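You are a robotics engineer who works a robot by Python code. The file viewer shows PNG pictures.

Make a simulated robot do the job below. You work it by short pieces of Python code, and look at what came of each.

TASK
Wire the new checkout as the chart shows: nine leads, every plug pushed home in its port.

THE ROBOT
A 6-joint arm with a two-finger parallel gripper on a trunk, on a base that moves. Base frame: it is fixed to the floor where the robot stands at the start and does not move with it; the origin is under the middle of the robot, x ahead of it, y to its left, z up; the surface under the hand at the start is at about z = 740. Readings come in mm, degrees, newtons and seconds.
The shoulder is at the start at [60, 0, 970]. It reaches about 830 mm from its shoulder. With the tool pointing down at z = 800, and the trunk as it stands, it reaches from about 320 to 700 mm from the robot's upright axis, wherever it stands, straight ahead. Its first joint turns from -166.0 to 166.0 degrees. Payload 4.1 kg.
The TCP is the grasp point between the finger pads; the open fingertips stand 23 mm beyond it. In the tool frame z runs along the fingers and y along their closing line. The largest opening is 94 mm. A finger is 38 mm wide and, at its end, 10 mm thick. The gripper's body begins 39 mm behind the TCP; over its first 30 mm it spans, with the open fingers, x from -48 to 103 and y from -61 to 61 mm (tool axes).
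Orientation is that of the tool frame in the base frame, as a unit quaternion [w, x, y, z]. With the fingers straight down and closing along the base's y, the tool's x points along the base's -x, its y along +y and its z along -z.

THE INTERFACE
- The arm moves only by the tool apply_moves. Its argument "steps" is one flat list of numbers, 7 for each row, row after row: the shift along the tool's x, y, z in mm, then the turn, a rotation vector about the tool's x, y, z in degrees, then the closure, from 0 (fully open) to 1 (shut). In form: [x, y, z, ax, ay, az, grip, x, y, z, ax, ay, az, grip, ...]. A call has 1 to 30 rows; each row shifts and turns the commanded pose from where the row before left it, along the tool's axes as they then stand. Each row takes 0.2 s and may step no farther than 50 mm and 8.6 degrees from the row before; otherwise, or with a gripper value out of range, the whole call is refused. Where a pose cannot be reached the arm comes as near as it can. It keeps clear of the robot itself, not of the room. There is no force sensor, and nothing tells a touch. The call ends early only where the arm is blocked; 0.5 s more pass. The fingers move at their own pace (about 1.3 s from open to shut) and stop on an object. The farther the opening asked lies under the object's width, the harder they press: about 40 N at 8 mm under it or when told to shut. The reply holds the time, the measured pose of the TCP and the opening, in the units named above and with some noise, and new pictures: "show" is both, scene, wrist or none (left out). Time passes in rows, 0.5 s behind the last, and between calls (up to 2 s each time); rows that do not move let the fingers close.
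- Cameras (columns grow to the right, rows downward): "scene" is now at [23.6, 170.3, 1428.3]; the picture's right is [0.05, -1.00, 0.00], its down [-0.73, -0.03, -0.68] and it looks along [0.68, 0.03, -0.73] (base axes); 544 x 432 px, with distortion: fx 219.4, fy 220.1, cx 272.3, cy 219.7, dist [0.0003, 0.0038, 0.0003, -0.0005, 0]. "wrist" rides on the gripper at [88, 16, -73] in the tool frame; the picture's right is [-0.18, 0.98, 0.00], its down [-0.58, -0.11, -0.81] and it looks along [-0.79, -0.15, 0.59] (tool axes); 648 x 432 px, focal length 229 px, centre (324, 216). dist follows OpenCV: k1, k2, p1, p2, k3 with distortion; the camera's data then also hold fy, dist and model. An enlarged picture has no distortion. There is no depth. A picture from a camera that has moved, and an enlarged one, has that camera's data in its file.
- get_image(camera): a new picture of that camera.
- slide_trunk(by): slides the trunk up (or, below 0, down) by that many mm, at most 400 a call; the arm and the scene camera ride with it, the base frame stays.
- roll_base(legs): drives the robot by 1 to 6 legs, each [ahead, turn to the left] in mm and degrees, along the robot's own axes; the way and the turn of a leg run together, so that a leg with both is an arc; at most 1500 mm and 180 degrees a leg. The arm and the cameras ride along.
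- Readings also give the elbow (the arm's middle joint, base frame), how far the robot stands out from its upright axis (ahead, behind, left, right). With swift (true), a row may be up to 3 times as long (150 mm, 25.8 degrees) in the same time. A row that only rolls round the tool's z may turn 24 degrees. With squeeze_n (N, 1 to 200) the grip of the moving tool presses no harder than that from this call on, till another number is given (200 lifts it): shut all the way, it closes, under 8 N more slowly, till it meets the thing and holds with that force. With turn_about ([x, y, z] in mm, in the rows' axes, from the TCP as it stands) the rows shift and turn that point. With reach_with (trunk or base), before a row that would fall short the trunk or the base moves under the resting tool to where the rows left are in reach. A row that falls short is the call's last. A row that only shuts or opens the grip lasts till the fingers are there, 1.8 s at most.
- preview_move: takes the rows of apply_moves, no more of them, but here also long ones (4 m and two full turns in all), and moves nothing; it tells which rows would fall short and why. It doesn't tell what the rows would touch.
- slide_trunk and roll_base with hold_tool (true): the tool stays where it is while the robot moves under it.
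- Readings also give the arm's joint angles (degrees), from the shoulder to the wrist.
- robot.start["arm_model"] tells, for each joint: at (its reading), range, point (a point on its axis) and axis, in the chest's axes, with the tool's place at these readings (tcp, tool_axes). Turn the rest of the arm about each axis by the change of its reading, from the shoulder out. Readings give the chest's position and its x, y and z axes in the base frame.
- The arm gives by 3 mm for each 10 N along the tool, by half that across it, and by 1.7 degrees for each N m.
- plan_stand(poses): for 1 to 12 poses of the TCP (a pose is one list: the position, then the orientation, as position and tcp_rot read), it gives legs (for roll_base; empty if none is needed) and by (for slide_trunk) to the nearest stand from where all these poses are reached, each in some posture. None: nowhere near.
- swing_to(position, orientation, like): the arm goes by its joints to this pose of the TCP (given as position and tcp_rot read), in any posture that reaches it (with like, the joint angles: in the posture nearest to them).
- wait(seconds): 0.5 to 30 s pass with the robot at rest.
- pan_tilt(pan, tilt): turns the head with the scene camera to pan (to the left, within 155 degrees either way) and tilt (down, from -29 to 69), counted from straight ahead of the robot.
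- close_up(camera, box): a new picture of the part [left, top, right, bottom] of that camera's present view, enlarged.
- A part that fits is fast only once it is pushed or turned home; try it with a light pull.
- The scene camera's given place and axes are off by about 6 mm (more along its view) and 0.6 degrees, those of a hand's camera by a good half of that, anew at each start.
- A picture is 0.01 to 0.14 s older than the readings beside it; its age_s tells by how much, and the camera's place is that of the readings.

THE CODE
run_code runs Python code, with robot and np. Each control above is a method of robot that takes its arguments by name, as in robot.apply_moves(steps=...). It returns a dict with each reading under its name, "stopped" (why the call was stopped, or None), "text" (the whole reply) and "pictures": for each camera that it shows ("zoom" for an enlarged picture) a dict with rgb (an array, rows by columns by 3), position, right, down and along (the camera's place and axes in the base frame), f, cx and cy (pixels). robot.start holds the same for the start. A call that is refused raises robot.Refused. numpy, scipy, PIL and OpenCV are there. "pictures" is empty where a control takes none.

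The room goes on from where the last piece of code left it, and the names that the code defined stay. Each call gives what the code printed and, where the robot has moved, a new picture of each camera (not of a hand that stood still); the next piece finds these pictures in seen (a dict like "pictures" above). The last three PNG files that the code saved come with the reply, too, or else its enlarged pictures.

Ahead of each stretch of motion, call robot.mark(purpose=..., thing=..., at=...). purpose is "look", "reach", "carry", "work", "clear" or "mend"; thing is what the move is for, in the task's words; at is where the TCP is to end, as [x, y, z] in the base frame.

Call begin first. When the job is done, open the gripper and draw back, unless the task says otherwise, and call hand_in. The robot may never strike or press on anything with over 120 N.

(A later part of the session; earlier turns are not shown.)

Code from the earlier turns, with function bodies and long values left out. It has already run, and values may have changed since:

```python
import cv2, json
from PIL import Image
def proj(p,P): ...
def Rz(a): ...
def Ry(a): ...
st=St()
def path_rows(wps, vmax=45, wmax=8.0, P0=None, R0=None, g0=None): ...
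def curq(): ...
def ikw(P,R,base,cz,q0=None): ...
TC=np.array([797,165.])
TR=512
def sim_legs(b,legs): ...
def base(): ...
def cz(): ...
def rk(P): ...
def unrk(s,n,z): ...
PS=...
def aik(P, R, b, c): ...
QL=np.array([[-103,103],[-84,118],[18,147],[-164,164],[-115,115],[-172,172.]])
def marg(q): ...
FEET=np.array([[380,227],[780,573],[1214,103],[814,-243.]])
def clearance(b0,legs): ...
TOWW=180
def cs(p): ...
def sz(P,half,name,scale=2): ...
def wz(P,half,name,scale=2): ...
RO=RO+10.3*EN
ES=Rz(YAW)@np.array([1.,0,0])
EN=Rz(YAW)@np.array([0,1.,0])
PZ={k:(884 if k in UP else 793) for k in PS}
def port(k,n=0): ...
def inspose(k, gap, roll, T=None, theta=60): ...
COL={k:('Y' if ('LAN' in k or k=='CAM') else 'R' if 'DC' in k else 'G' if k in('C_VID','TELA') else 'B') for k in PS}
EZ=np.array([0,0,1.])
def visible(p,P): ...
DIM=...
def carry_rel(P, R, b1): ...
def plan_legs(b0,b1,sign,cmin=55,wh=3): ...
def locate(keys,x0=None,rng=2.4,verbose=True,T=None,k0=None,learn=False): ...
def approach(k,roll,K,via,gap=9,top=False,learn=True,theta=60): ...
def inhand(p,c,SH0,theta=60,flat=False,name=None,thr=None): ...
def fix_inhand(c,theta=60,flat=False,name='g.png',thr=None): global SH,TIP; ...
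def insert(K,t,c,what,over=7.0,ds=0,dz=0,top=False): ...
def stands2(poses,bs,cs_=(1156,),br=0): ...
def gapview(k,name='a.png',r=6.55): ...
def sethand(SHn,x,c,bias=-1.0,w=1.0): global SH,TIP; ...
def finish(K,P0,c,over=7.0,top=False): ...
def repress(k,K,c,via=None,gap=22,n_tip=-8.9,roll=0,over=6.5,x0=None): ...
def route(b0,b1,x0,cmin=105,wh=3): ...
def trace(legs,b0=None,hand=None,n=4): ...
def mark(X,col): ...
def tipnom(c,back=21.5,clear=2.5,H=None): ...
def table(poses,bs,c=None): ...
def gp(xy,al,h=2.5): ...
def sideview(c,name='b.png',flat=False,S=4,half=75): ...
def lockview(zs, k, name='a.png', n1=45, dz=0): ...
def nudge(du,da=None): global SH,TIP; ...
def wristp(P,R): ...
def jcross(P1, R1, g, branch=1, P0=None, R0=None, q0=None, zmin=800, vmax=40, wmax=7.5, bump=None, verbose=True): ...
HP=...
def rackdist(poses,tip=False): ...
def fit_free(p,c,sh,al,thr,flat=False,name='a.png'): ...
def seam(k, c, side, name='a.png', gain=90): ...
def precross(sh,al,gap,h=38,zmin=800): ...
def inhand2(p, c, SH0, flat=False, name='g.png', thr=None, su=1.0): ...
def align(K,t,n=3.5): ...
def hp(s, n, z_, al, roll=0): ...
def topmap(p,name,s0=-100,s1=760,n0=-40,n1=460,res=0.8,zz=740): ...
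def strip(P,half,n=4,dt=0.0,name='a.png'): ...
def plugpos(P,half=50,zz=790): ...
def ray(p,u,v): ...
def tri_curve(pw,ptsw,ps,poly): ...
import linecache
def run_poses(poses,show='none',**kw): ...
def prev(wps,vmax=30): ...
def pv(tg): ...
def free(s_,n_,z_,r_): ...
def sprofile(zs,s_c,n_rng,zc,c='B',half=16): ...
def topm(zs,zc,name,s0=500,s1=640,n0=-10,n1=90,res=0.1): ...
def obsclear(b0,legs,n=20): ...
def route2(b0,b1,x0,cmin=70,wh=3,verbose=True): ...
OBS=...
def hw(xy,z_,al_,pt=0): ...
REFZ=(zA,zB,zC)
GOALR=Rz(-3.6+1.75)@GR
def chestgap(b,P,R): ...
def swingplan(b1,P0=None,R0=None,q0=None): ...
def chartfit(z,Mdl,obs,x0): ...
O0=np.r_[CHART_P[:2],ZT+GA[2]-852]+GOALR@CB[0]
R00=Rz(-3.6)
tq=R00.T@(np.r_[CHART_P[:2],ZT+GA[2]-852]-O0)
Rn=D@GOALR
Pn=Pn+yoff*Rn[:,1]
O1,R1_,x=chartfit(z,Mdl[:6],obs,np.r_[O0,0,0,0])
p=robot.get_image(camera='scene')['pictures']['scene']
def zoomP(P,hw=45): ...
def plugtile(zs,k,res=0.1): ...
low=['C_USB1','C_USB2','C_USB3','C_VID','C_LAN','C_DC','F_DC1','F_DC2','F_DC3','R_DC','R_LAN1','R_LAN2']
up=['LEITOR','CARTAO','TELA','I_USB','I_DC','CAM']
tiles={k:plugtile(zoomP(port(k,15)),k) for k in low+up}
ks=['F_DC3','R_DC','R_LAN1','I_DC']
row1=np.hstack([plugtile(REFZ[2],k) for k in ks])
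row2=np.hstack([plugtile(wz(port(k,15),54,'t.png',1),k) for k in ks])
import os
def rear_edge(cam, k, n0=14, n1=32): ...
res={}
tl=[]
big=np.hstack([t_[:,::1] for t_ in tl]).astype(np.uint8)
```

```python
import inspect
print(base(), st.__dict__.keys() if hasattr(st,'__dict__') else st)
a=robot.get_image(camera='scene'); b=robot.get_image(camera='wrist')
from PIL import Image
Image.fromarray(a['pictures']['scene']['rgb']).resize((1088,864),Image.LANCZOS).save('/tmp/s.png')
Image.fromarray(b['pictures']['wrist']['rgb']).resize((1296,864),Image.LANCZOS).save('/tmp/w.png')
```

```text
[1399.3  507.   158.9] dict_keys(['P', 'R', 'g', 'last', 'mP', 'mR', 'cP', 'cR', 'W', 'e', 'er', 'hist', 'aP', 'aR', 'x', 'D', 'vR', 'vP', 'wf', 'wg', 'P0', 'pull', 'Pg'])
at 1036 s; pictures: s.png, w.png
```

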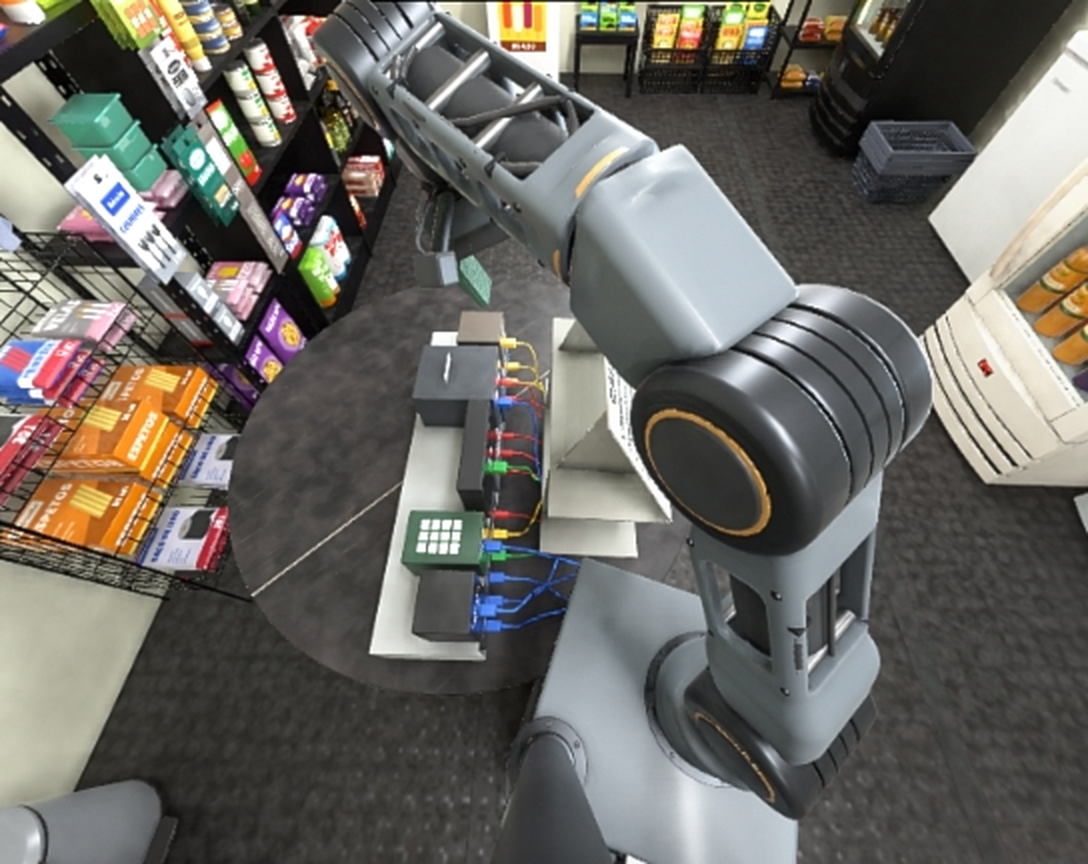

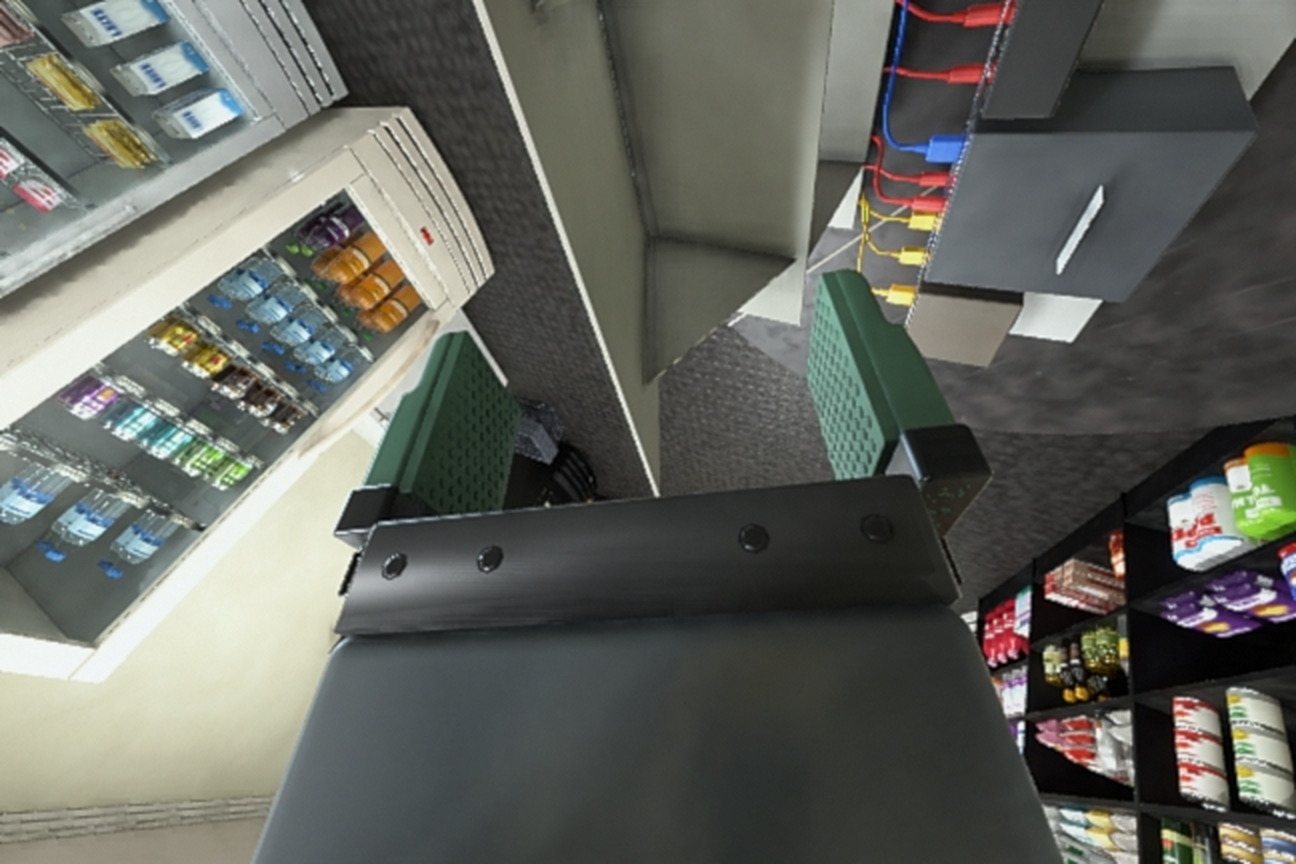

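```python
print(DIM)
for n_ in ['PORTS','PORT','PT']:
    if n_ in globals(): print(n_, globals()[n_])
print(rk(b['pictures']['wrist']['position']) if True else '', rk(a['pictures']['scene']['position']))
```

```text
{'Y': {'L': 25, 'W': 12.6, 'H': 18, 'tl': 10.5, 'home': 9.6}, 'B': {'L': 25.3, 'W': 12.5, 'H': 16.55, 'tl': 9.5, 'home': 9.0}, 'G': {'L': 25.2, 'W': 12.5, 'H': 19.8, 'tl': 9.5, 'home': 8.9}, 'R': {'L': 25.6, 'W': 13.1, 'H': 13.1, 'tl': 9.5}}
[ 430.86   19.28 1369.7 ] [ 712.    105.06 1591.9 ]
at 1036 s; pictures: none, as the robot has not moved
```

```python
print(PS,PZ)
def avgzoom(camera,P,half,nrep=8):
    ims=[]
    for i in range(nrep):
        z=(wz if camera=='wrist' else sz)(P,half,'/tmp/tmpz.png',1)
        ims.append(z['rgb'].astype(float))
    z=dict(z); z['rgb']=np.mean(ims,0); return z
tiles=[]
keys=[k for k in PS if COL.get(k)=='R']
print(keys)
rows=[]
for cam in ('wrist','scene'):
    row=[]
    for k in keys:
        try:
            z=avgzoom(cam,port(k,10),54 if cam=='wrist' else 45,6)
            z['rgb']=np.clip((z['rgb']/255)**0.7*255,0,255).astype(np.uint8)
            row.append(plugtile(z,k,0.1)[:,60:300])
        except Exception as e:
            print(cam,k,e); row.append(np.zeros((580,240,3),np.uint8))
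    rows.append(np.hstack(row))
Image.fromarray(np.vstack(rows)).save('/tmp/a.png')
import os
if os.path.exists('/tmp/tmpz.png'): os.remove('/tmp/tmpz.png')
```

```text
{'R_LAN2': np.float64(51.34608683725517), 'R_LAN1': np.float64(97.76152149327645), 'R_DC': np.float64(144.34618495241577), 'F_DC3': np.float64(239.4797407171854), 'F_DC2': np.float64(281.18640014827054), 'F_DC1': np.float64(322.84777664282035), 'C_DC': np.float64(414.6271859312202), 'C_LAN': np.float64(454.2893799407782), 'C_VID': np.float64(493.92440514696153), 'C_USB3': np.float64(533.5383077367269), 'C_USB2': np.float64(573.1743064528661), 'C_USB1': np.float64(612.8334759192577), 'CAM': np.float64(60.976167809217586), 'I_DC': np.float64(167.18684958641597), 'I_USB': np.float64(216.81172613830677), 'TELA': np.float64(360.6532687069136), 'CARTAO': np.float64(504.1503902858992), 'LEITOR': np.float64(602.3132698299876)} {'R_LAN2': np.float64(790.4959170416157), 'R_LAN1': np.float64(790.474597528694), 'R_DC': np.float64(790.4612552260537), 'F_DC3': np.float64(790.4423220921747), 'F_DC2': np.float64(790.4811728510093), 'F_DC1': np.float64(790.5203330777405), 'C_DC': np.float64(790.6997432837906), 'C_LAN': np.float64(790.6835503131847), 'C_VID': np.float64(790.69797919591), 'C_USB3': np.float64(790.6985662068483), 'C_USB2': np.float64(790.6990983235156), 'C_USB1': np.float64(790.7040461181713), 'CAM': np.float64(881.649870403989), 'I_DC': np.float64(881.5628719207248), 'I_USB': np.float64(881.5458183325965), 'TELA': np.float64(881.1812641762538), 'CARTAO': np.float64(881.0913699884863), 'LEITOR': np.float64(881.6870559055956)}
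['R_DC', 'F_DC3', 'F_DC2', 'F_DC1', 'C_DC', 'I_DC']
at 1036 s; pictures: a.png
```

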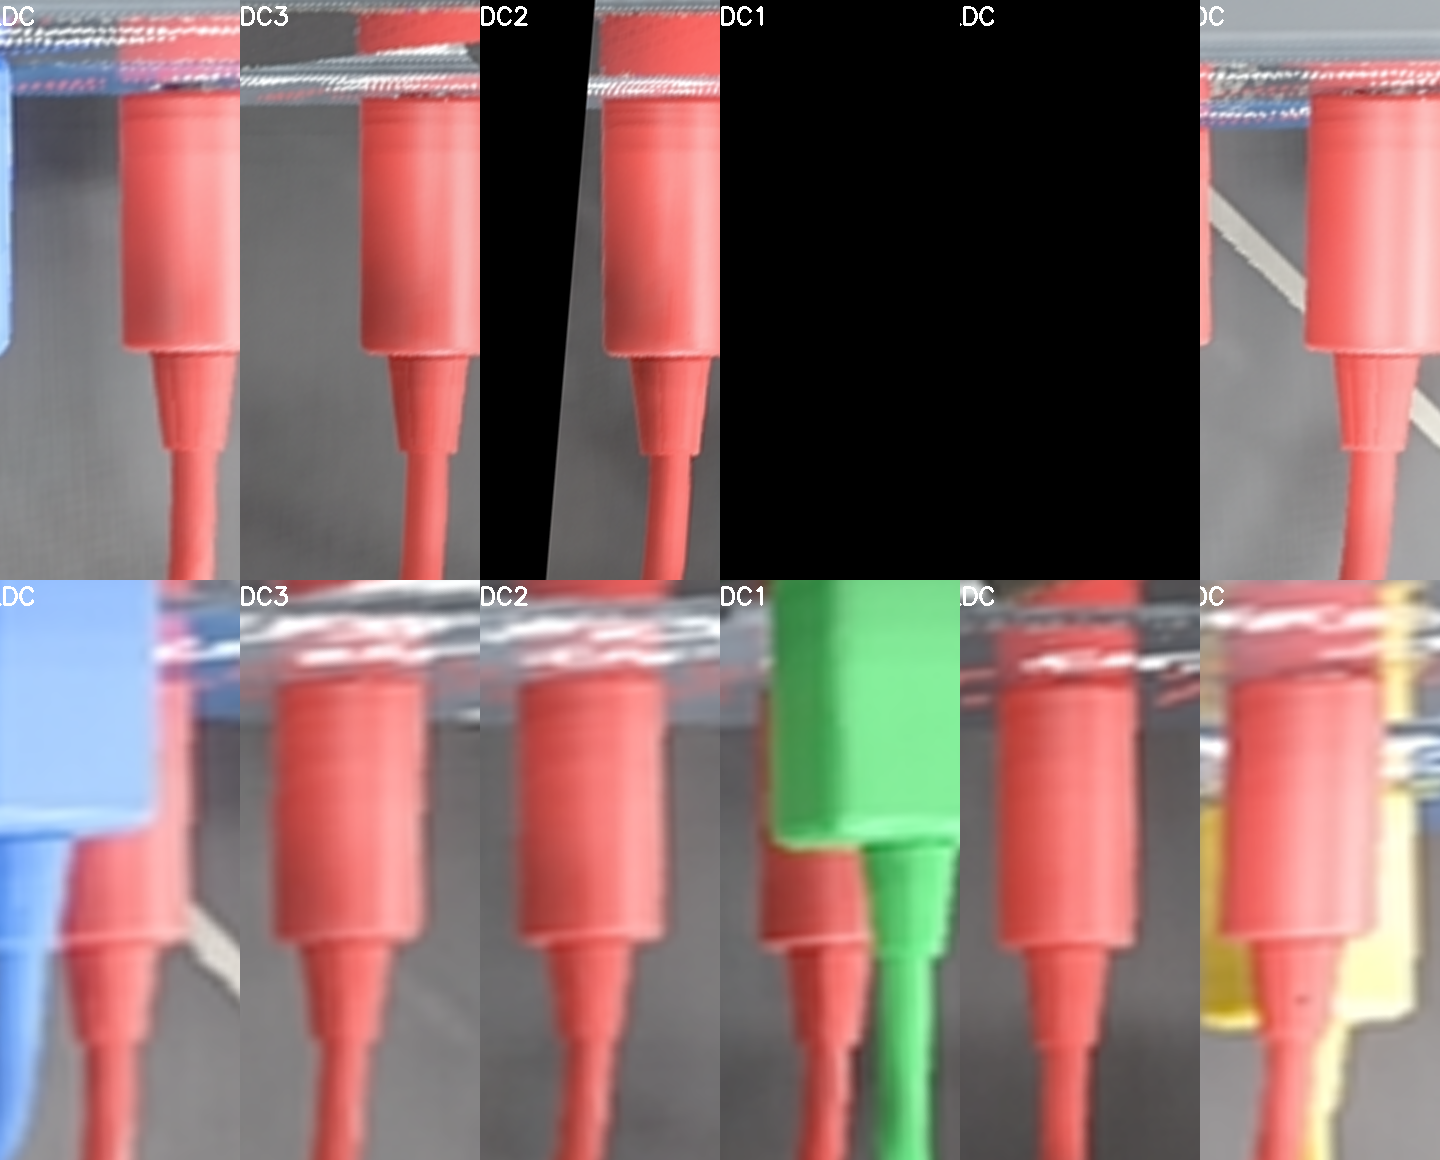

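```python
Z={}
def tile2(z,k,res=0.04,s0=12,n0=-14,n1=10,zc=4.5,g=0.6):
    S,N=np.meshgrid(np.arange(s0,-s0,-res),np.arange(n0,n1,res)); X=RO+(PS[k]+S)[...,None]*ES+N[...,None]*EN+[0,0,PZ[k]+zc]
    uv=proj(z,X.reshape(-1,3)).reshape(S.shape+(2,)).astype(np.float32)-0.5
    im=cv2.remap(z['rgb'].astype(np.float32),uv[...,0],uv[...,1],cv2.INTER_CUBIC)
    return (np.clip(im/255,0,1)**g*255).astype(np.uint8)
out=[]
for k in ['R_DC','F_DC3','I_DC']:
    z=avgzoom('wrist',port(k,0),54,10); Z[k]=z
    u,v=proj(z,port(k,-2)+[0,0,4.5]-7*ES); u=int(u);v=int(v)
    c=z['rgb'][v-45:v+45,u-45:u+45]
    out.append(cv2.resize((np.clip(c/255,0,1)**0.7*255).astype(np.uint8),None,fx=6,fy=6,interpolation=cv2.INTER_CUBIC))
    print(k,z['rgb'].shape,z['f'],np.linalg.norm(z['position']-port(k)))
Image.fromarray(np.hstack(out)).save('/tmp/a.png')
Image.fromarray(cv2.resize(Z['R_DC']['rgb'].astype(np.uint8),None,fx=2,fy=2,interpolation=cv2.INTER_CUBIC)).save('/tmp/b.png')
if os.path.exists('/tmp/tmpz.png'): os.remove('/tmp/tmpz.png')
```

```text
R_DC (432, 648, 3) 1372.5 647.9954417313361
F_DC3 (432, 648, 3) 1372.5 611.3076076715469
I_DC (432, 648, 3) 1372.5 556.7426647518745
at 1036 s; pictures: a.png, b.png
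```

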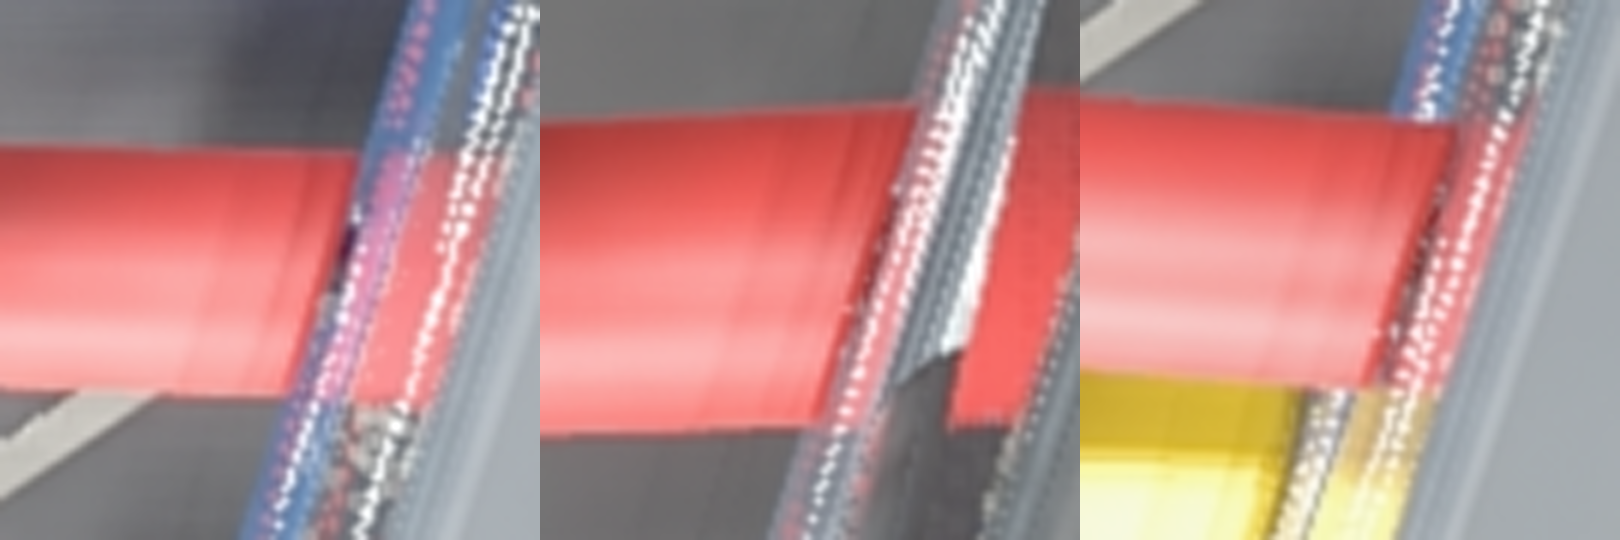

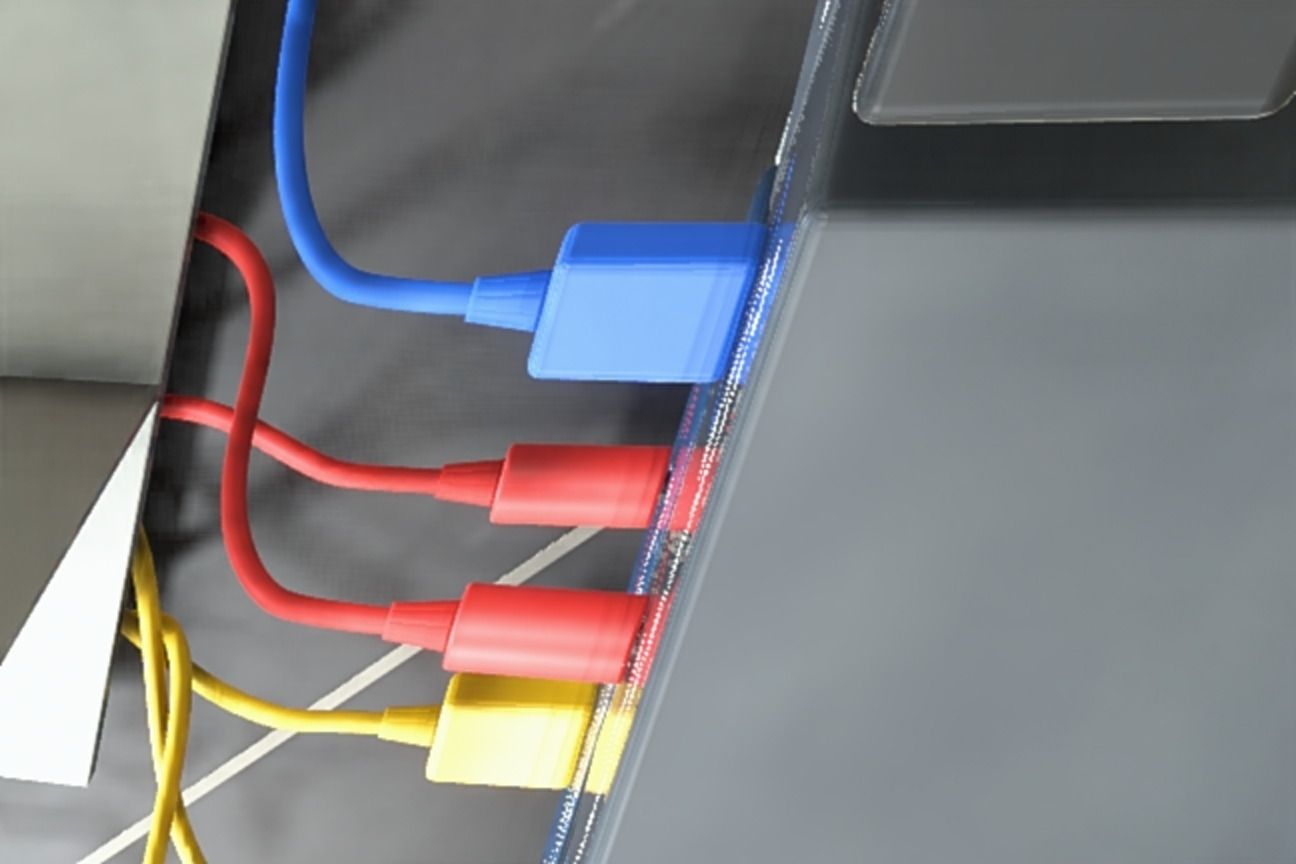

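```python
np.set_printoptions(precision=2,suppress=True,linewidth=160)
for n_ in ['RO','ES','EN','YAW','AIN','TIP','CT','CR','SH','O0','R00','O1','R1_','tq','Pn','Rn','CB','Mdl','GOAL','GOALR','PARK_P','PARK_R']:
    print(n_, globals().get(n_))
print('base rk',rk([1399.3,507,0]), 'Pn',rk(Pn),'O1',rk(O1),'O0',rk(O0))
print(curq(), cz())
import types
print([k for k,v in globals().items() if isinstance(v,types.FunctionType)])
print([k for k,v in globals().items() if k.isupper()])
```

```text
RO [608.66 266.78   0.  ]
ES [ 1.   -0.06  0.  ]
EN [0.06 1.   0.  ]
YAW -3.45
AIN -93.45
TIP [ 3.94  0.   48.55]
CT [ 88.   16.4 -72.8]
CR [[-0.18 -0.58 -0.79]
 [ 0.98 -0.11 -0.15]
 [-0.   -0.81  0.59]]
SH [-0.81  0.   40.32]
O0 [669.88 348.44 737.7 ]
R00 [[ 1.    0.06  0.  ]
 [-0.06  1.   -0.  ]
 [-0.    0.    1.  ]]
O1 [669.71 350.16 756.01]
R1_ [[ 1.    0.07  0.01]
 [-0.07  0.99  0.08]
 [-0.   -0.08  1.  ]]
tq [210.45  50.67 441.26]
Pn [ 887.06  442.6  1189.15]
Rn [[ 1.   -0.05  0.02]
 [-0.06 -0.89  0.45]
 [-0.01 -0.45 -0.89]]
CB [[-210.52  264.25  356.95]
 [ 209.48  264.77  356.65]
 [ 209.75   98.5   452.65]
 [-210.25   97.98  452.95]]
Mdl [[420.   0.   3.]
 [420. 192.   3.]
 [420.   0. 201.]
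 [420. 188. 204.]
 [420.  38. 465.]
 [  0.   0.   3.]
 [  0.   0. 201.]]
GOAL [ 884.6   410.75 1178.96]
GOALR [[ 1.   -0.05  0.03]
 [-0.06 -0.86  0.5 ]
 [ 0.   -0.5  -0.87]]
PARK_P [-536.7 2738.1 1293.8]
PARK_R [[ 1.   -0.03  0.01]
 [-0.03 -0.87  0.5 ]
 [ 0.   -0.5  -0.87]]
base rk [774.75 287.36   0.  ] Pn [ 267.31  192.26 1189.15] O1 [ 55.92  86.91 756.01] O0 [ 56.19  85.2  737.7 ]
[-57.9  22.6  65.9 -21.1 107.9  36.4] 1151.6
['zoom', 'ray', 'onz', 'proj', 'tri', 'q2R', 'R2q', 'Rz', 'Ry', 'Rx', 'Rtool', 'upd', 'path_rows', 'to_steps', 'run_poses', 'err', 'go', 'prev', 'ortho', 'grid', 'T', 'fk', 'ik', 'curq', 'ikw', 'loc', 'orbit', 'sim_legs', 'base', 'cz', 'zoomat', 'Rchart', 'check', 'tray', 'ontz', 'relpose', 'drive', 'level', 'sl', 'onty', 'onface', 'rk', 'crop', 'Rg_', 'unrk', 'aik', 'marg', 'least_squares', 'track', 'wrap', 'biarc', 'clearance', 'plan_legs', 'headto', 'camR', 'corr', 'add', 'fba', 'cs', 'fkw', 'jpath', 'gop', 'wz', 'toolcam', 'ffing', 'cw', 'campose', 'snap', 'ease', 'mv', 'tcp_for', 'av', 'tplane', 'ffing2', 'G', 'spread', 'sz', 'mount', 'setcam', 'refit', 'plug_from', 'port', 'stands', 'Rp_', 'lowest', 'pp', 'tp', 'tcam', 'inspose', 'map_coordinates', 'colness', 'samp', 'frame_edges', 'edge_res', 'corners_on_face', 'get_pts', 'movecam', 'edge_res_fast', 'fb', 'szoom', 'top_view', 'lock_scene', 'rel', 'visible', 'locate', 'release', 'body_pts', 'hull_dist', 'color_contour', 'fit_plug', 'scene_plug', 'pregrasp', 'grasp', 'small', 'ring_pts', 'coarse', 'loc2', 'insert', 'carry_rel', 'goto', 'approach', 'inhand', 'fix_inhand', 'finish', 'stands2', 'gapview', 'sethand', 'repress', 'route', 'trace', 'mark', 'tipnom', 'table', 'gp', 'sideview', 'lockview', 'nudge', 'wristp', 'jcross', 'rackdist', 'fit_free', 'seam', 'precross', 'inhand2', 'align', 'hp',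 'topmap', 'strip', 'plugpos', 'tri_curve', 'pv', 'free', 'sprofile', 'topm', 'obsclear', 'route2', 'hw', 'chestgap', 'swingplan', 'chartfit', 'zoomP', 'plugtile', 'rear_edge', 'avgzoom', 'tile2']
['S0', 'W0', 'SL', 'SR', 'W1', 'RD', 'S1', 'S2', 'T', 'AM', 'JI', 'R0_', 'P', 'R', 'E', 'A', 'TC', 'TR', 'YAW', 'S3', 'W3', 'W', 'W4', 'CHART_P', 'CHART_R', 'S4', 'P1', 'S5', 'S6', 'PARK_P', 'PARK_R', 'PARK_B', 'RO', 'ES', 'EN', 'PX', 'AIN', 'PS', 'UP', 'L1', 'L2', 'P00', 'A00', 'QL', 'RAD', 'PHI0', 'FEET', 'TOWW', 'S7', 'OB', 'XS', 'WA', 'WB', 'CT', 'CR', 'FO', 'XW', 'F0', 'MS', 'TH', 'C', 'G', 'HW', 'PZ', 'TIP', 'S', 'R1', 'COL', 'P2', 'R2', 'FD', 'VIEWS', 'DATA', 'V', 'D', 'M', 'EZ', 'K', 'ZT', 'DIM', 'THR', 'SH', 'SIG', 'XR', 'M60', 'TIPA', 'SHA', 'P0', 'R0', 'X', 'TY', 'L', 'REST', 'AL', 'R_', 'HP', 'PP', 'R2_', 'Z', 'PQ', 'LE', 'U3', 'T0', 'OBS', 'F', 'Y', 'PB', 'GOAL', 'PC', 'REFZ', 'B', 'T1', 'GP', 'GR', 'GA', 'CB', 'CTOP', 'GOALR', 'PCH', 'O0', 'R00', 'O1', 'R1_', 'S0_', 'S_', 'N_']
at 1036 s; pictures: none, as the robot has not moved
```

```python
print('HP',HP); print('TC',TC,rk(np.r_[TC,0]),TR,'FEET',FEET,'TOWW',TOWW); print(QL)
print(robot.start['arm_model'])
print(st.last['text'])
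```

```text
HP [[ -48  -50  -39]
 [ -48  -50 -100]
 [ -48   50  -39]
 [ -48   50 -100]
 [  30  -50  -39]
 [  30  -50 -100]
 [  30   50  -39]
 [  30   50 -100]
 [ -19  -25   23]
 [ -19   25   23]
 [  19  -25   23]
 [  19   25   23]
 [ 103   -5  -55]
 [ 103   -5 -100]
 [ 103   38  -55]
 [ 103   38 -100]
 [ -50  -50 -177]
 [ -50   50 -177]
 [  50  -50 -177]
 [  50   50 -177]]
TC [797. 165.] [194.12 -90.26   0.  ] 512 FEET [[ 380.  227.]
 [ 780.  573.]
 [1214.  103.]
 [ 814. -243.]] TOWW 180
[[-103.  103.]
 [ -84.  118.]
 [  18.  147.]
 [-164.  164.]
 [-115.  115.]
 [-172.  172.]]
{'at': [10.82, -0.11, 0.0, 87.97, -0.02, 92.13, -10.79], 'range': [[-164.0, 164.0], [-84.0, 118.0], [0.0, 0.0], [2.0, 147.0], [-164.0, 164.0], [-115.0, 115.0], [-172.0, 172.0]], 'point': [[60.0, 0.0, -160.8], [60.0, 0.0, 0.1], [59.8, 0.0, 93.7], [95.0, -6.7, 312.3], [199.5, -26.7, 352.5], [424.3, -69.7, 361.1], [424.3, -69.7, 291.1]], 'axis': [[0.0, 0.0, -1.0], [0.1878, 0.9822, 0.0], [0.0, 0.0, 0.0], [0.1878, 0.9822, 0.0], [0.9815, -0.1876, 0.0374], [0.1878, 0.9822, -0.0003], [0.0001, -0.0003, -1.0]], 'slides': [False, False, False, False, False, False, False], 'tcp': [424.3, -69.8, 184.1], 'tool_axes': [[-1.0, 0.0006, -0.0001], [0.0006, 1.0, -0.0003], [0.0001, -0.0003, -1.0]]}
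time: 1035.5
position: [956.3, 313.4, 1311.4]
tcp_rot: [-0.229, 0.973, -0.029, 0.005]
finger_gap: 93.6
joint angles: [-57.9, 22.6, 0.0, 65.9, -21.1, 107.9, 36.4]
elbow: [1222.3, 432.5, 1424.0]
joints allow a turn about the tool's z of: [130.0, -200.0]
trunk travel left (down, up): [-581.0, 9.0]
robot x, y, heading: [1399.3, 507.0, 158.9]
stands out: [388.0, 256.0, 477.0, 268.0]
chest position: [1398.6, 502.8, 1151.6]
chest axes: [[-0.932, 0.3624, 0.0], [-0.3624, -0.932, -0.0001], [0.0, -0.0001, 1.0]]
head pan, tilt: [19.1, 59.9]
at 1036 s; pictures: none, as the robot has not moved
```

```python
P_,R__=inspose('R_DC',-8.9,0)
print(rk(P_),R__)
print([rk(P_+R__@h).round() for h in HP])
```

```text
[144.35  35.11 811.32] [[-0.03 -1.   -0.05]
 [-0.5   0.06 -0.86]
 [ 0.87  0.   -0.5 ]]
[array([194.,  93., 789.]), array([194., 146., 820.]), array([ 94.,  93., 789.]), array([ 94., 146., 820.]), array([194.,  54., 857.]), array([194., 107., 887.]), array([ 94.,  54., 857.]), array([ 94., 107., 887.]), array([169.,  25., 783.]), array([119.,  25., 783.]), array([169.,   6., 816.]), array([119.,   6., 816.]), array([149.,  31., 928.]), array([149.,  70., 951.]), array([106.,  31., 928.]), array([106.,  70., 951.]), array([194., 213., 857.]), array([ 94., 213., 857.]), array([194., 163., 943.]), array([ 94., 163., 943.])]
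at 1036 s; pictures: none, as the robot has not moved
```

```python
import linecache,re
ks=[k for k in linecache.cache if 'code' in k and 'site-packages' not in k and 'python' not in k]
def num(k):
    m=re.search(r'(\d+)',k[::-1]); return int(m.group(1)[::-1]) if m else -1
ks=sorted(ks,key=num); print(ks[:3],len(ks))
for k in ks:
    ent=linecache.cache[k]
    if len(ent)<3: continue
    for l in ent[2]:
        if re.search(r'\b(insert|finish|repress)\(|st\.pull',l) and 'for f in' not in l: print(num(k),l.strip()[:190])
```

```text
['code0', 'code1', 'code2'] 353
42 if big(ps[0],ps[1])>25 and len(ps)>2: ps.insert(1,mid(ps[0],ps[1],0.35))
72 def insert(K,t,c,what,over=7.5,ds=0,dz=0):
72 res=insert(K,t,'Y','the yellow plug in the camera LAN port')
80 def insert(K,t,c,what,over=7.0,ds=0,dz=0,top=True):
80 st.pull=2.2
80 mv([(P0+(t2[1]+st.pull)*EN,None,1.0,3.5)],sync=False)
80 res=insert(K,t,'R','the red plug in router DC',top=False)
88 def insert(K,t,c,what,over=7.0,ds=0,dz=0,top=True):
88 st.pull=2.0
88 mv([(P0+(t2[1]+st.pull)*EN,None,1.0,3.5)],sync=False)
88 res=insert(K,t,'R','the red plug in power supply DC 3',top=False)
89 def finish(K,P0,c,over=7.0,top=False):
89 st.pull=2.0
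89 mv([(P0+(t2[1]+st.pull)*EN,None,1.0,3.5)],sync=False)
89 def insert(K,t,c,what,over=7.0,ds=0,dz=0,top=False):
89 return finish(K,P0,c,over,top)
89 ok=finish(K,rel(0,5.5,-0.6),'R'); print(ok)
112 ok=insert(K,t,'R','red plug in COMPUTADOR DC'); print(ok)
121 def finish(K,P0,c,over=7.0,top=False):
121 st.pull=1.3
121 mv([(P0+(t2[1]+st.pull)*EN,None,1.0,4.5)],sync=False)
121 ok=insert(['F_DC2','F_DC1','C_DC','F_DC3'],t,'R','red plug in FONTE DC2'); print(ok)
124 def repress(k,K,c,via=None,gap=22,n_tip=-8.9,roll=0,over=6.5,x0=None):
124 repress('C_DC',['C_DC','C_LAN','F_DC1','C_VID','F_DC2'],'R',via=[(rel(20,3,8),None,G(22))],x0=[-0.3,0.8,1.9,-0.4,-0.2,0.])
143 ok=insert(['I_DC','I_USB','CAM','F_DC2','F_DC1'],t,'R','red plug in IMPRESSORA DC'); print(ok)
146 ok=insert(K,t,'R','red plug in FONTE DC1',dz=-0.2); print(ok)
172 ok=insert(['R_LAN2','CAM'],t,'Y','yellow plug in ROTEADOR LAN2',top=True); print(ok)
180 ok=insert(['C_LAN','C_VID','CARTAO'],t,'Y','yellow plug in COMPUTADOR LAN',top=True); print(ok)
193 ok=insert(K,t,'G','green plug in TELA',top=True); print(ok)
201 ok=insert(K,t,'G','green plug in COMPUTADOR VIDEO'); print(ok)
212 ok=insert(K,t,'B','blue plug in LEITOR',top=True); print(ok)
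219 ok=insert(K,t,'B','blue plug in COMPUTADOR USB3',dz=-0.5); print(ok)
249 ok=insert(K,t,'B','the blue plug in IMPRESSORA USB',dz=0.3)
273 ok=insert(K,t,'B','the blue plug in COMPUTADOR USB 2')
302 ok=insert(K,t,'B','the blue plug in COMPUTADOR USB 1')
310 ok=insert(K,t,'B','the blue plug in CARTÃO USB')
313 ok=finish(['CARTAO','C_USB3','C_USB2','C_VID'],P0-0.15*ES-0.2*EZ,'B',over=7.5)
343 if "'R_DC'" in s_ and ('insert(' in s_ or 'repress(' in s_ or 'gapview' in s_ or 'K=[\'R_DC' in s_): print('#',k); print(s_[:700])
at 1036 s; pictures: none, as the robot has not moved
```

```python
print('OBS',OBS.shape, OBS[np.linalg.norm(OBS-TC,axis=1)<1800].round().tolist())
# chart pose helpers: grip pose from chart centre (s,n of the bottom plate's middle) and yaw against home
RG=R00.T@GOALR          # tool in the chart's frame
def chartpose(s,n,yaw,lift=0):
    Rc=Rz(yaw)@R00; Oc=unrk(s,n,737.7+lift)-Rc@np.array([210,96,0]); return Oc,Rc
def grip_of(Oc,Rc): return Oc+Rc@tq, Rc@RG
def chartpts(Oc,Rc):
    prof=np.vstack([np.linspace([0,0],[192,0],7),np.linspace([0,201],[190,203],7),np.linspace([188,204],[38,465],9),np.linspace([96,0],[96,200],6)])
    X=np.array([[x,y,z] for x in np.linspace(0,420,12) for y,z in prof]); return X@Rc.T+Oc
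def links(q,b,c):
    a=-q[0]; Rb=Rz(b[2]); S_=np.array([60,0,0.]); E_=S_+Rz(a)@Ry(q[1])@np.array([36.2,0,312.1]); W_=E_+Rz(a)@Ry(q[1]+q[2])@np.array([-36.2,0,336.9])
    return [Rb@p+[b[0],b[1],c] for p in (S_,E_,W_)]
print(links(curq(),base(),cz()), wristp(st.P,st.R))
def armgap(q,b,c,P,R,pts):
    S_,E_,W_=links(q,b,c); d=1e9
    for A_,B_,r in ((S_,E_,70),(E_,W_,60),(W_,P-39*R[:,2],70)):
        v=B_-A_; t=np.clip((pts-A_)@v/(v@v),0,1); d=min(d,np.linalg.norm(pts-A_-t[:,None]*v,axis=1).min()-r)
    return d
Pd,Rd=inspose('R_DC',-8.9,0); Pd0=Pd-60*Rd[:,2]+20*EZ
Ph,Rh=grip_of(*chartpose(266,181,0,10))
res=[]
for s_ in range(-350,551,50):
  for n_ in range(300,851,50):
    xy=unrk(s_,n_,0)[:2]
    for h in range(-180,1,15):
        b_=np.array([xy[0],xy[1],h])
        cl=clearance(b_,[[0.01,0]])
        if cl[0]<60 or cl[1]<45: continue
        sh=[aik(Ph+l*EZ,Rh,b_,1156) for l in (0,125)]
        if not all(sh): continue
        mh=[min(marg(s[i]) for s in sh) for i in (0,1)]
        if max(mh)<8: continue
        sd=[aik(P_,Rd,b_,1156) for P_ in (Pd,Pd0)]
        if not all(sd): continue
        md=[min(marg(s[i]) for s in sd) for i in (0,1)]
        if max(md)<8: continue
        res.append((s_,n_,h,cl,np.round(mh),np.round(md),round(chestgap(b_,Ph,Rh)),sh[0][int(np.argmax(mh))].round(),sd[0][int(np.argmax(md))].round()))
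print(len(res))
seen_=set()
for r in res:
    if (r[0],r[1]) in seen_: continue
    seen_.add((r[0],r[1])); print(r,[x[2] for x in res if x[:2]==r[:2]])
```

```text
OBS (11, 2) [[1010.0, -640.0], [1010.0, -700.0], [1570.0, -690.0], [1660.0, -690.0], [1540.0, -760.0], [1810.0, -490.0], [1900.0, -490.0], [2000.0, -490.0], [2100.0, -490.0], [2030.0, 680.0], [2060.0, 800.0]]
[array([1343.32,  528.6 , 1151.6 ]), array([1220.52,  436.73, 1425.82]), array([ 951.61,  235.56, 1470.83])] [ 949.81  233.4  1469.51]
16
(-250, 300, -75, (90, 87), array([8., 9.]), array([32., -1.]), 64, array([ -50.,   33.,   73., -152.,  -87.,  -26.]), array([-63.,  70., 104., -95.,  59.,  -7.])) [-75, -60, -15]
(-200, 300, -75, (67, 71), array([13., 11.]), array([26., -7.]), 14, array([-48.,  24.,  87.,  27.,  83., 150.]), array([ -62.,   68.,  113., -100.,   60.,    2.])) [-75, -30]
(-200, 350, -75, (113, 56), array([9., 9.]), array([27., -8.]), 15, array([-43.,  28.,  80.,  26.,  87., 146.]), array([ -54.,   69.,  111., -108.,   60.,   -0.])) [-75, -30]
(500, 350, -105, (61, 66), array([9., 4.]), array([31., -5.]), 0, array([ 31.,  -4., 122., -20.,  85.,  54.]), array([ 62.,  69., 108., 105.,  59.,   3.])) [-105]
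(550, 300, -150, (80, 67), array([11.,  5.]), array([32., -3.]), 0, array([-10.,  -5., 124., -21.,  84.,  50.]), array([ 21.,  69., 107., 100.,  59.,   5.])) [-150, -120]
(550, 350, -150, (108, 94), array([9., 3.]), array([34., -1.]), 0, array([-16.,   1., 117., -19.,  86.,  55.]), array([ 14.,  70., 104., 106.,  58.,   7.])) [-150, -120, -105]
(550, 400, -120, (166, 50), array([8., 3.]), array([40.,  5.]), 0, array([ 14.,   8., 109., -19.,  87.,  54.]), array([ 41.,  71.,  97., 106.,  56.,  13.])) [-120, -105, -90]
at 1036 s; pictures: none, as the robot has not moved
```

```python
TCk=rk(np.r_[TC,0])[:2]
def foot(Oc,Rc):
    c_=np.array([[0,0,0],[420,0,0],[420,192,0],[0,192,0]])@Rc.T+Oc
    pts=np.vstack([np.linspace(c_[i],c_[(i+1)%4],15) for i in range(4)])
    return np.c_[(pts-RO)@ES,(pts-RO)@EN]
def boxd(p,s0,s1,n0,n1): return np.linalg.norm(np.c_[np.maximum(np.maximum(s0-p[:,0],p[:,0]-s1),0),np.maximum(np.maximum(n0-p[:,1],p[:,1]-n1),0)],axis=1).min()
parks=[]
for s_ in range(-240,-60,15):
  for n_ in range(-100,261,20):
    if np.hypot(s_-TCk[0],n_-TCk[1])>405: continue
    for yaw in range(40,131,10):
        Oc,Rc=chartpose(s_,n_,yaw); f_=foot(Oc,Rc)
        if boxd(f_,0,668,-185,0)<35 or boxd(f_,25,668,0,280)<25: continue
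        parks.append((s_,n_,yaw,Oc,Rc))
print(len(parks))
res=[]
for s_ in range(150,701,25):
  for n_ in range(400,801,25):
    xy=unrk(s_,n_,0)[:2]
    for h in range(-200,-89,10):
        b_=np.array([xy[0],xy[1],h])
        sd=[aik(P_,Rd,b_,1152) for P_ in (Pd,Pd0)]
        if not all(sd): continue
        md=[min(marg(s[i]) for s in sd) for i in (0,1)]
        if max(md)<12: continue
        cl=clearance(b_,[[0.01,0]])
        if cl[0]<60 or cl[1]<45: continue
        best=None
        for pk in parks:
            Pp_,Rp=grip_of(pk[3],pk[4]); sp=[aik(Pp_+l*EZ,Rp,b_,1152) for l in (0,50)]
            if not all(sp): continue
            m=min(marg(s[0]) for s in sp)
            if best is None or m>best[0]: best=(m,pk[:3],sp[0][0].round())
        if best and best[0]>8: res.append((s_,n_,h,cl,np.round(md),sd[0][int(np.argmax(md))].round(),round(best[0]),best[1],best[2]))
print(len(res)); seen_=set()
for r in res:
    if (r[0],r[1]) in seen_: continue
    seen_.add((r[0],r[1])); print(r,[x[2] for x in res if x[:2]==r[:2]])
```

```text
([-44.,  38.,  65., -28.,  62., -22.])) [-180, -170, -160, -150, -140, -130, -120, -110]
(450, 575, -180, (88, 56), array([26.,  4.]), array([-54.,  74.,  87., 138.,  45.,  15.]), 31, (-120, 160, 80), array([-46.,  43.,  58., -28.,  66., -22.])) [-180, -170, -160, -150, -140, -130, -120, -110]
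(450, 600, -190, (81, 49), array([27.,  7.]), array([-66.,  76.,  79., 137.,  40.,  19.]), 12, (-120, 160, 80), array([-58.,  51.,  43., -27.,  72., -23.])) [-190, -180, -170, -160, -150, -140, -130, -120, -110, -100, -90]
(450, 625, -160, (195, 140), array([28.,  7.]), array([-35.,  76.,  80., 136.,  41.,  19.]), 13, (-120, 160, 80), array([-27.,  50.,  44., -27.,  72., -24.])) [-160, -150, -140, -130, -120, -110]
(475, 400, -150, (77, 59), array([23., -7.]), array([  1.,  68., 113., 123.,  61.,  -1.]), 49, (-135, 80, 80), array([ -2.,  32.,  75., -26.,  54., -32.])) [-150]
(475, 425, -160, (60, 83), array([25., -8.]), array([-14.,  68., 111., 127.,  59.,   1.]), 49, (-135, 100, 80), array([-14.,  33.,  74., -27.,  55., -31.])) [-160, -150, -140, -90]
(475, 450, -160, (77, 93), array([27., -6.]), array([-17.,  68., 107., 129.,  57.,   4.]), 49, (-135, 140, 80), array([-13.,  31.,  77., -27.,  54., -31.])) [-160, -150, -140, -90]
(475, 475, -170, (60, 95), array([31., -3.]), array([-32.,  69., 103., 131.,  55.,   7.]), 49, (-120, 160, 80), array([-25.,  30.,  78., -28.,  54., -28.])) [-170, -160, -150, -140, -130, -90]
(475, 500, -170, (78, 100), array([31., -1.]), array([-34.,  70.,  99., 133.,  52.,   9.]), 49, (-120, 160, 80), array([-27.,  33.,  73., -28.,  57., -27.])) [-170, -160, -150, -140, -130, -120, -90]
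(475, 525, -180, (64, 78), array([30.,  2.]), array([-47.,  72.,  93., 134.,  49.,  12.]), 40, (-120, 160, 80), array([-40.,  38.,  65., -28.,  61., -26.])) [-180, -170, -160, -150, -140, -130, -120, -90]
(475, 550, -180, (84, 80), array([30.,  4.]), array([-49.,  73.,  89., 134.,  46.,  15.]), 32, (-120, 160, 80), array([-42.,  42.,  58., -27.,  64., -26.])) [-180, -170, -160, -150, -140, -130, -120, -110, -90]
(475, 575, -180, (103, 81), array([31.,  7.]), array([-51.,  75.,  84., 133.,  43.,  18.]), 21, (-120, 160, 80), array([-44.,  47.,  50., -27.,  68., -26.])) [-180, -170, -160, -150, -140, -130, -120, -110, -90]
(475, 600, -170, (155, 124), array([31.,  8.]), array([-42.,  76.,  80., 133.,  42.,  20.]), 10, (-120, 160, 80), array([-35.,  51.,  43., -27.,  71., -27.])) [-170, -160, -150, -140, -130, -120, -110]
(500, 400, -160, (63, 96), array([27., -6.]), array([ -9.,  68., 109., 121.,  59.,   3.]), 47, (-135, 120, 80), array([ -8.,  32.,  75., -25.,  52., -36.])) [-160, -150, -140, -100, -90]
(500, 425, -160, (79, 106), array([29., -5.]), array([-12.,  69., 107., 123.,  57.,   5.]), 48, (-135, 140, 80), array([ -9.,  32.,  75., -25.,  53., -36.])) [-160, -150, -140, -100, -90]
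(500, 450, -170, (61, 113), array([32., -2.]), array([-26.,  69., 103., 126.,  55.,   7.]), 48, (-120, 160, 80), array([-21.,  31.,  77., -26.,  53., -33.])) [-170, -160, -150, -140, -130, -100, -90]
(500, 475, -170, (78, 119), array([35., -0.]), array([-29.,  70.,  99., 127.,  53.,  10.]), 47, (-120, 160, 80), array([-24.,  34.,  72., -26.,  55., -31.])) [-170, -160, -150, -140, -130, -100, -90]
(500, 500, -180, (62, 102), array([35.,  3.]), array([-43.,  71.,  94., 129.,  50.,  13.]), 39, (-120, 160, 80), array([-37.,  39.,  65., -26.,  59., -30.])) [-180, -170, -160, -150, -140, -130, -120, -100, -90]
(500, 525, -180, (81, 103), array([35.,  5.]), array([-45.,  73.,  90., 129.,  48.,  16.]), 31, (-120, 160, 80), array([-38.,  43.,  58., -26.,  63., -29.])) [-180, -170, -160, -150, -140, -130, -120, -100, -90]
(500, 550, -190, (69, 63), array([35.,  8.]), array([-58.,  75.,  83., 129.,  44.,  20.]), 15, (-120, 160, 80), array([-51.,  50.,  46., -26.,  68., -29.])) [-190, -180, -170, -160, -150, -140, -130, -120, -110, -100, -90]
(500, 575, -170, (151, 142), array([36.,  9.]), array([-38.,  75.,  81., 128.,  43.,  21.]), 11, (-120, 160, 80), array([-31.,  51.,  43., -26.,  69., -30.])) [-170, -160, -150, -140, -130, -120, -110]
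(525, 400, -160, (83, 119), array([31., -2.]), array([ -7.,  69., 105., 117.,  57.,   6.]), 47, (-135, 140, 80), array([ -5.,  34.,  72., -23.,  52., -40.])) [-160, -150, -140, -110, -100, -90]
(525, 425, -170, (64, 132), array([34., -0.]), array([-21.,  70., 102., 120.,  55.,   9.]), 47, (-120, 160, 80), array([-18.,  32.,  74., -25.,  52., -37.])) [-170, -160, -150, -140, -130, -110, -100, -90]
(525, 450, -170, (80, 137), array([36.,  1.]), array([-24.,  70.,  99., 122.,  54.,  11.]), 45, (-120, 160, 80), array([-20.,  35.,  70., -25.,  55., -36.])) [-170, -160, -150, -140, -130, -110, -100, -90]
(525, 475, -180, (63, 125), array([40.,  4.]), array([-38.,  72.,  94., 123.,  51.,  14.]), 37, (-120, 160, 80), array([-33.,  40.,  63., -25.,  58., -34.])) [-180, -170, -160, -150, -140, -130, -120, -100, -90]
(525, 500, -180, (80, 127), array([40.,  6.]), array([-40.,  73.,  90., 124.,  49.,  17.]), 30, (-120, 160, 80), array([-35.,  43.,  57., -25.,  62., -33.])) [-180, -170, -160, -150, -140, -130, -120, -110, -100, -90]
(525, 525, -190, (66, 90), array([40., 10.]), array([-53.,  75.,  83., 124.,  46.,  21.]), 14, (-120, 160, 80), array([-48.,  50.,  45., -25.,  67., -33.])) [-190, -180, -170, -160, -150, -140, -130, -120, -110, -100]
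(525, 550, -170, (149, 161), array([40., 10.]), array([-34.,  75.,  82., 124.,  45.,  22.]), 10, (-120, 160, 80), array([-28.,  51.,  42., -25.,  68., -33.])) [-170, -160, -150, -140, -130, -120]
(550, 400, -170, (69, 150), array([36.,  2.]), array([-16.,  70., 100., 114.,  55.,  11.]), 47, (-120, 160, 80), array([-14.,  34.,  71., -23.,  52., -42.])) [-170, -160, -150, -140, -130, -120, -110, -100, -90]
(550, 425, -170, (84, 156), array([38.,  4.]), array([-19.,  71.,  97., 116.,  54.,  13.]), 42, (-120, 160, 80), array([-16.,  37.,  67., -23.,  54., -40.])) [-170, -160, -150, -140, -130, -110, -100, -90]
(550, 450, -180, (65, 149), array([41.,  6.]), array([-33.,  72.,  93., 118.,  52.,  16.]), 34, (-120, 160, 80), array([-29.,  41.,  60., -24.,  58., -38.])) [-180, -170, -160, -150, -140, -130, -120, -110, -100, -90]
(550, 475, -180, (81, 150), array([44.,  8.]), array([-36.,  73.,  89., 119.,  50.,  18.]), 27, (-120, 160, 80), array([-32.,  45.,  54., -24.,  61., -37.])) [-180, -170, -160, -150, -140, -130, -120, -110, -100]
(550, 500, -190, (66, 118), array([42., 11.]), array([-49.,  75.,  83., 119.,  47.,  22.]), 10, (-120, 160, 80), array([-44.,  51.,  43., -24.,  67., -37.])) [-190, -180, -170, -160, -150, -140, -130, -120, -110]
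(550, 525, -160, (183, 192), array([42., 11.]), array([-18.,  75.,  83., 118.,  47.,  22.]), 10, (-120, 160, 80), array([-14.,  51.,  42., -24.,  67., -37.])) [-160, -150, -140]
(575, 400, -170, (90, 174), array([41.,  6.]), array([-15.,  71.,  95., 110.,  54.,  15.]), 37, (-120, 160, 80), array([-13.,  39.,  63., -21.,  54., -45.])) [-170, -160, -150, -140, -130, -120, -110, -100, -90]
(575, 425, -180, (70, 172), array([44.,  8.]), array([-29.,  72.,  91., 112.,  52.,  18.]), 30, (-120, 160, 80), array([-26.,  43.,  57., -22.,  58., -42.])) [-180, -170, -160, -150, -140, -130, -120, -110, -100]
(575, 450, -180, (85, 174), array([45., 10.]), array([-31.,  73.,  88., 113.,  51.,  20.]), 22, (-120, 160, 80), array([-28.,  47.,  51., -22.,  61., -41.])) [-180, -170, -160, -150, -140, -130, -120, -110]
(575, 475, -180, (100, 175), array([44., 12.]), array([-34.,  74.,  84., 114.,  49.,  22.]), 11, (-120, 160, 80), array([-30.,  51.,  43., -22.,  65., -41.])) [-180, -170, -160, -150, -140, -130]
(600, 400, -180, (76, 196), array([45., 11.]), array([-24.,  73.,  89., 107.,  53.,  20.]), 24, (-120, 160, 80), array([-23.,  46.,  52., -20.,  59., -47.])) [-180, -170, -160, -150, -140, -130, -120]
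(600, 425, -180, (90, 197), array([44., 13.]), array([-27.,  74.,  86., 108.,  52.,  22.]), 15, (-120, 160, 80), array([-25.,  50.,  46., -21.,  62., -46.])) [-180, -170, -160, -150, -140, -130]
at 1036 s; pictures: none, as the robot has not moved
```

```python
bA=base(); cA=cz()
def rkd(pts):
    p=np.c_[(pts-RO)@ES,(pts-RO)@EN,pts[:,2]]
    def bx(s0,s1,n0,n1,top): return np.linalg.norm(np.c_[np.maximum(np.maximum(s0-p[:,0],p[:,0]-s1),0),np.maximum(np.maximum(n0-p[:,1],p[:,1]-n1),0),np.maximum(p[:,2]-top,0)],axis=1).min()
    return bx(0,668,-185,0,1005), bx(45,630,0,40,892), bx(30,660,0,260,850)
def chart_from(P,R): Rc=R@RG.T; return P-Rc@tq,Rc
def audit(ps,b,q0,verbose=True,every=3):
    q=q0; out=[]
    for i,(P,R,g) in enumerate(ps):
        q,e,m=ikw(P,R,b,cA,q); Oc,Rc=chart_from(P,R); pts=chartpts(Oc,Rc)
        S_,E_,W_=links(q,b,cA); d=1e9
        for A_,B_,r in ((S_-160*EZ,S_,90),(S_,E_,70),(E_,W_,60)):
            v=B_-A_; t=np.clip((pts-A_)@v/(v@v),0,1); d=min(d,np.linalg.norm(pts-A_-t[:,None]*v,axis=1).min()-r)
        row=(marg(q) if e<1 else -99,chestgap(b,P,R),d,*rkd(pts)); out.append(row)
        if verbose and (i%every==0 or i==len(ps)-1): print(i,rk(Oc+Rc@[210,96,0]).round(),'m/chest/arm/rack/plugs/loops',np.round(row),q.round())
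    return q,np.min(out,0)
LIFT=[(*grip_of(*chartpose(266,186,0,50)),1.0,12),(*grip_of(*chartpose(266,215,2,125)),1.0,22),(*grip_of(*chartpose(245,265,12,145)),1.0,30)]
q_=aik(Pn,Rn,bA,cA)[0]
psL=path_rows(LIFT,35,5,Pn,Rn,1.0); qL,mn=audit(psL,bA,q_); print(mn)
PL,RL=psL[-1][:2]
for Bk in [(575,410,-178),(560,420,-178),(590,400,-180)]:
    bB=np.r_[unrk(Bk[0],Bk[1],0)[:2],Bk[2]+360]
    legs=route2(bA,bB,[[140,-20],[140,45]],cmin=62)
    b=bA.copy()
    for s,t in legs:
        for i in range(3):
            b=sim_legs(b,[[s/3,t/3]]); D=Rz(b[2]-bA[2]); P=D@(PL-[bA[0],bA[1],0])+[b[0],b[1],0]; R=D@RL
            Oc,Rc=chart_from(P,R); print('  ',rk(np.r_[b[:2],0])[:2].round(),round(b[2]),rk(Oc+Rc@[210,96,0]).round(),round(np.degrees(np.arctan2(Rc[1,0],Rc[0,0]))+3.6),np.round(rkd(chartpts(Oc,Rc))))
```

```text
0 [265. 206. 753.] m/chest/arm/rack/plugs/loops [ 31.  95.  90. 110.  70.   0.] [-42.  24.  84. -25.  84.  29.]
3 [266. 194. 774.] m/chest/arm/rack/plugs/loops [25. 94. 86. 98. 58.  0.] [-45.  26.  77. -25.  90.  30.]
6 [266. 193. 806.] m/chest/arm/rack/plugs/loops [19. 93. 75. 96. 56.  0.] [-46.  27.  71. -26.  96.  29.]
9 [266. 215. 863.] m/chest/arm/rack/plugs/loops [ 13.  91.  46. 112.  72.  13.] [-44.  25.  65. -28. 102.  22.]
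11 [245. 265. 883.] m/chest/arm/rack/plugs/loops [ 19. 118.  48. 128.  88.  33.] [-39.  20.  69. -30.  96.   7.]
[12.82 91.41 42.72 89.45 49.45  0.  ]
legs [[-406, -82.8], [680, 104.5]] end [1205.06  639.78  180.6 ] clear (56, 61) 229
   [889. 217.] 131 [409. 443. 883.] -16 [294. 254.  47.]
   [958. 102.] 104 [637. 525. 883.] -43 [316. 287.  88.]
   [966. -31.] 76 [877. 491. 883.] -71 [322. 316. 188.]
   [939. 190.] 111 [567. 569. 883.] -36 [368. 331. 114.]
   [790. 357.] 146 [269. 455. 883.] -1 [355. 315. 100.]
   [573. 408.] 181 [ 89. 192. 883.] 34 [17. 14. 33.]
legs [[-399, -82.0], [693, 104.1]] end [1192.32  651.52  181.  ] clear (57, 61) 230
   [887. 219.] 132 [406. 442. 883.] -15 [294. 254.  47.]
   [956. 106.] 104 [631. 526. 883.] -43 [317. 287.  86.]
   [965. -25.] 77 [869. 496. 883.] -70 [323. 316. 185.]
   [935. 200.] 112 [559. 575. 883.] -35 [375. 337. 120.]
   [781. 368.] 146 [259. 462. 883.] -1 [363. 323. 108.]
   [559. 419.] 181 [ 77. 199. 883.] 34 [26. 26. 33.]
legs [[-345, -76.6], [593, 96.7]] end [1220.07  630.05  179.  ] clear (57, 60) 240
   [873. 230.] 133 [385. 438. 883.] -14 [295. 255.  48.]
   [937. 135.] 108 [587. 533. 883.] -39 [327. 292.  79.]
   [954.  22.] 82 [809. 532. 883.] -65 [334. 319. 159.]
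   [914. 213.] 115 [519. 568. 883.] -32 [374. 334. 118.]
   [778. 353.] 147 [255. 443. 883.] 0 [346. 306.  92.]
   [588. 399.] 179 [ 99. 196. 883.] 32 [24. 10. 33.]
at 1036 s; pictures: none, as the robot has not moved
```

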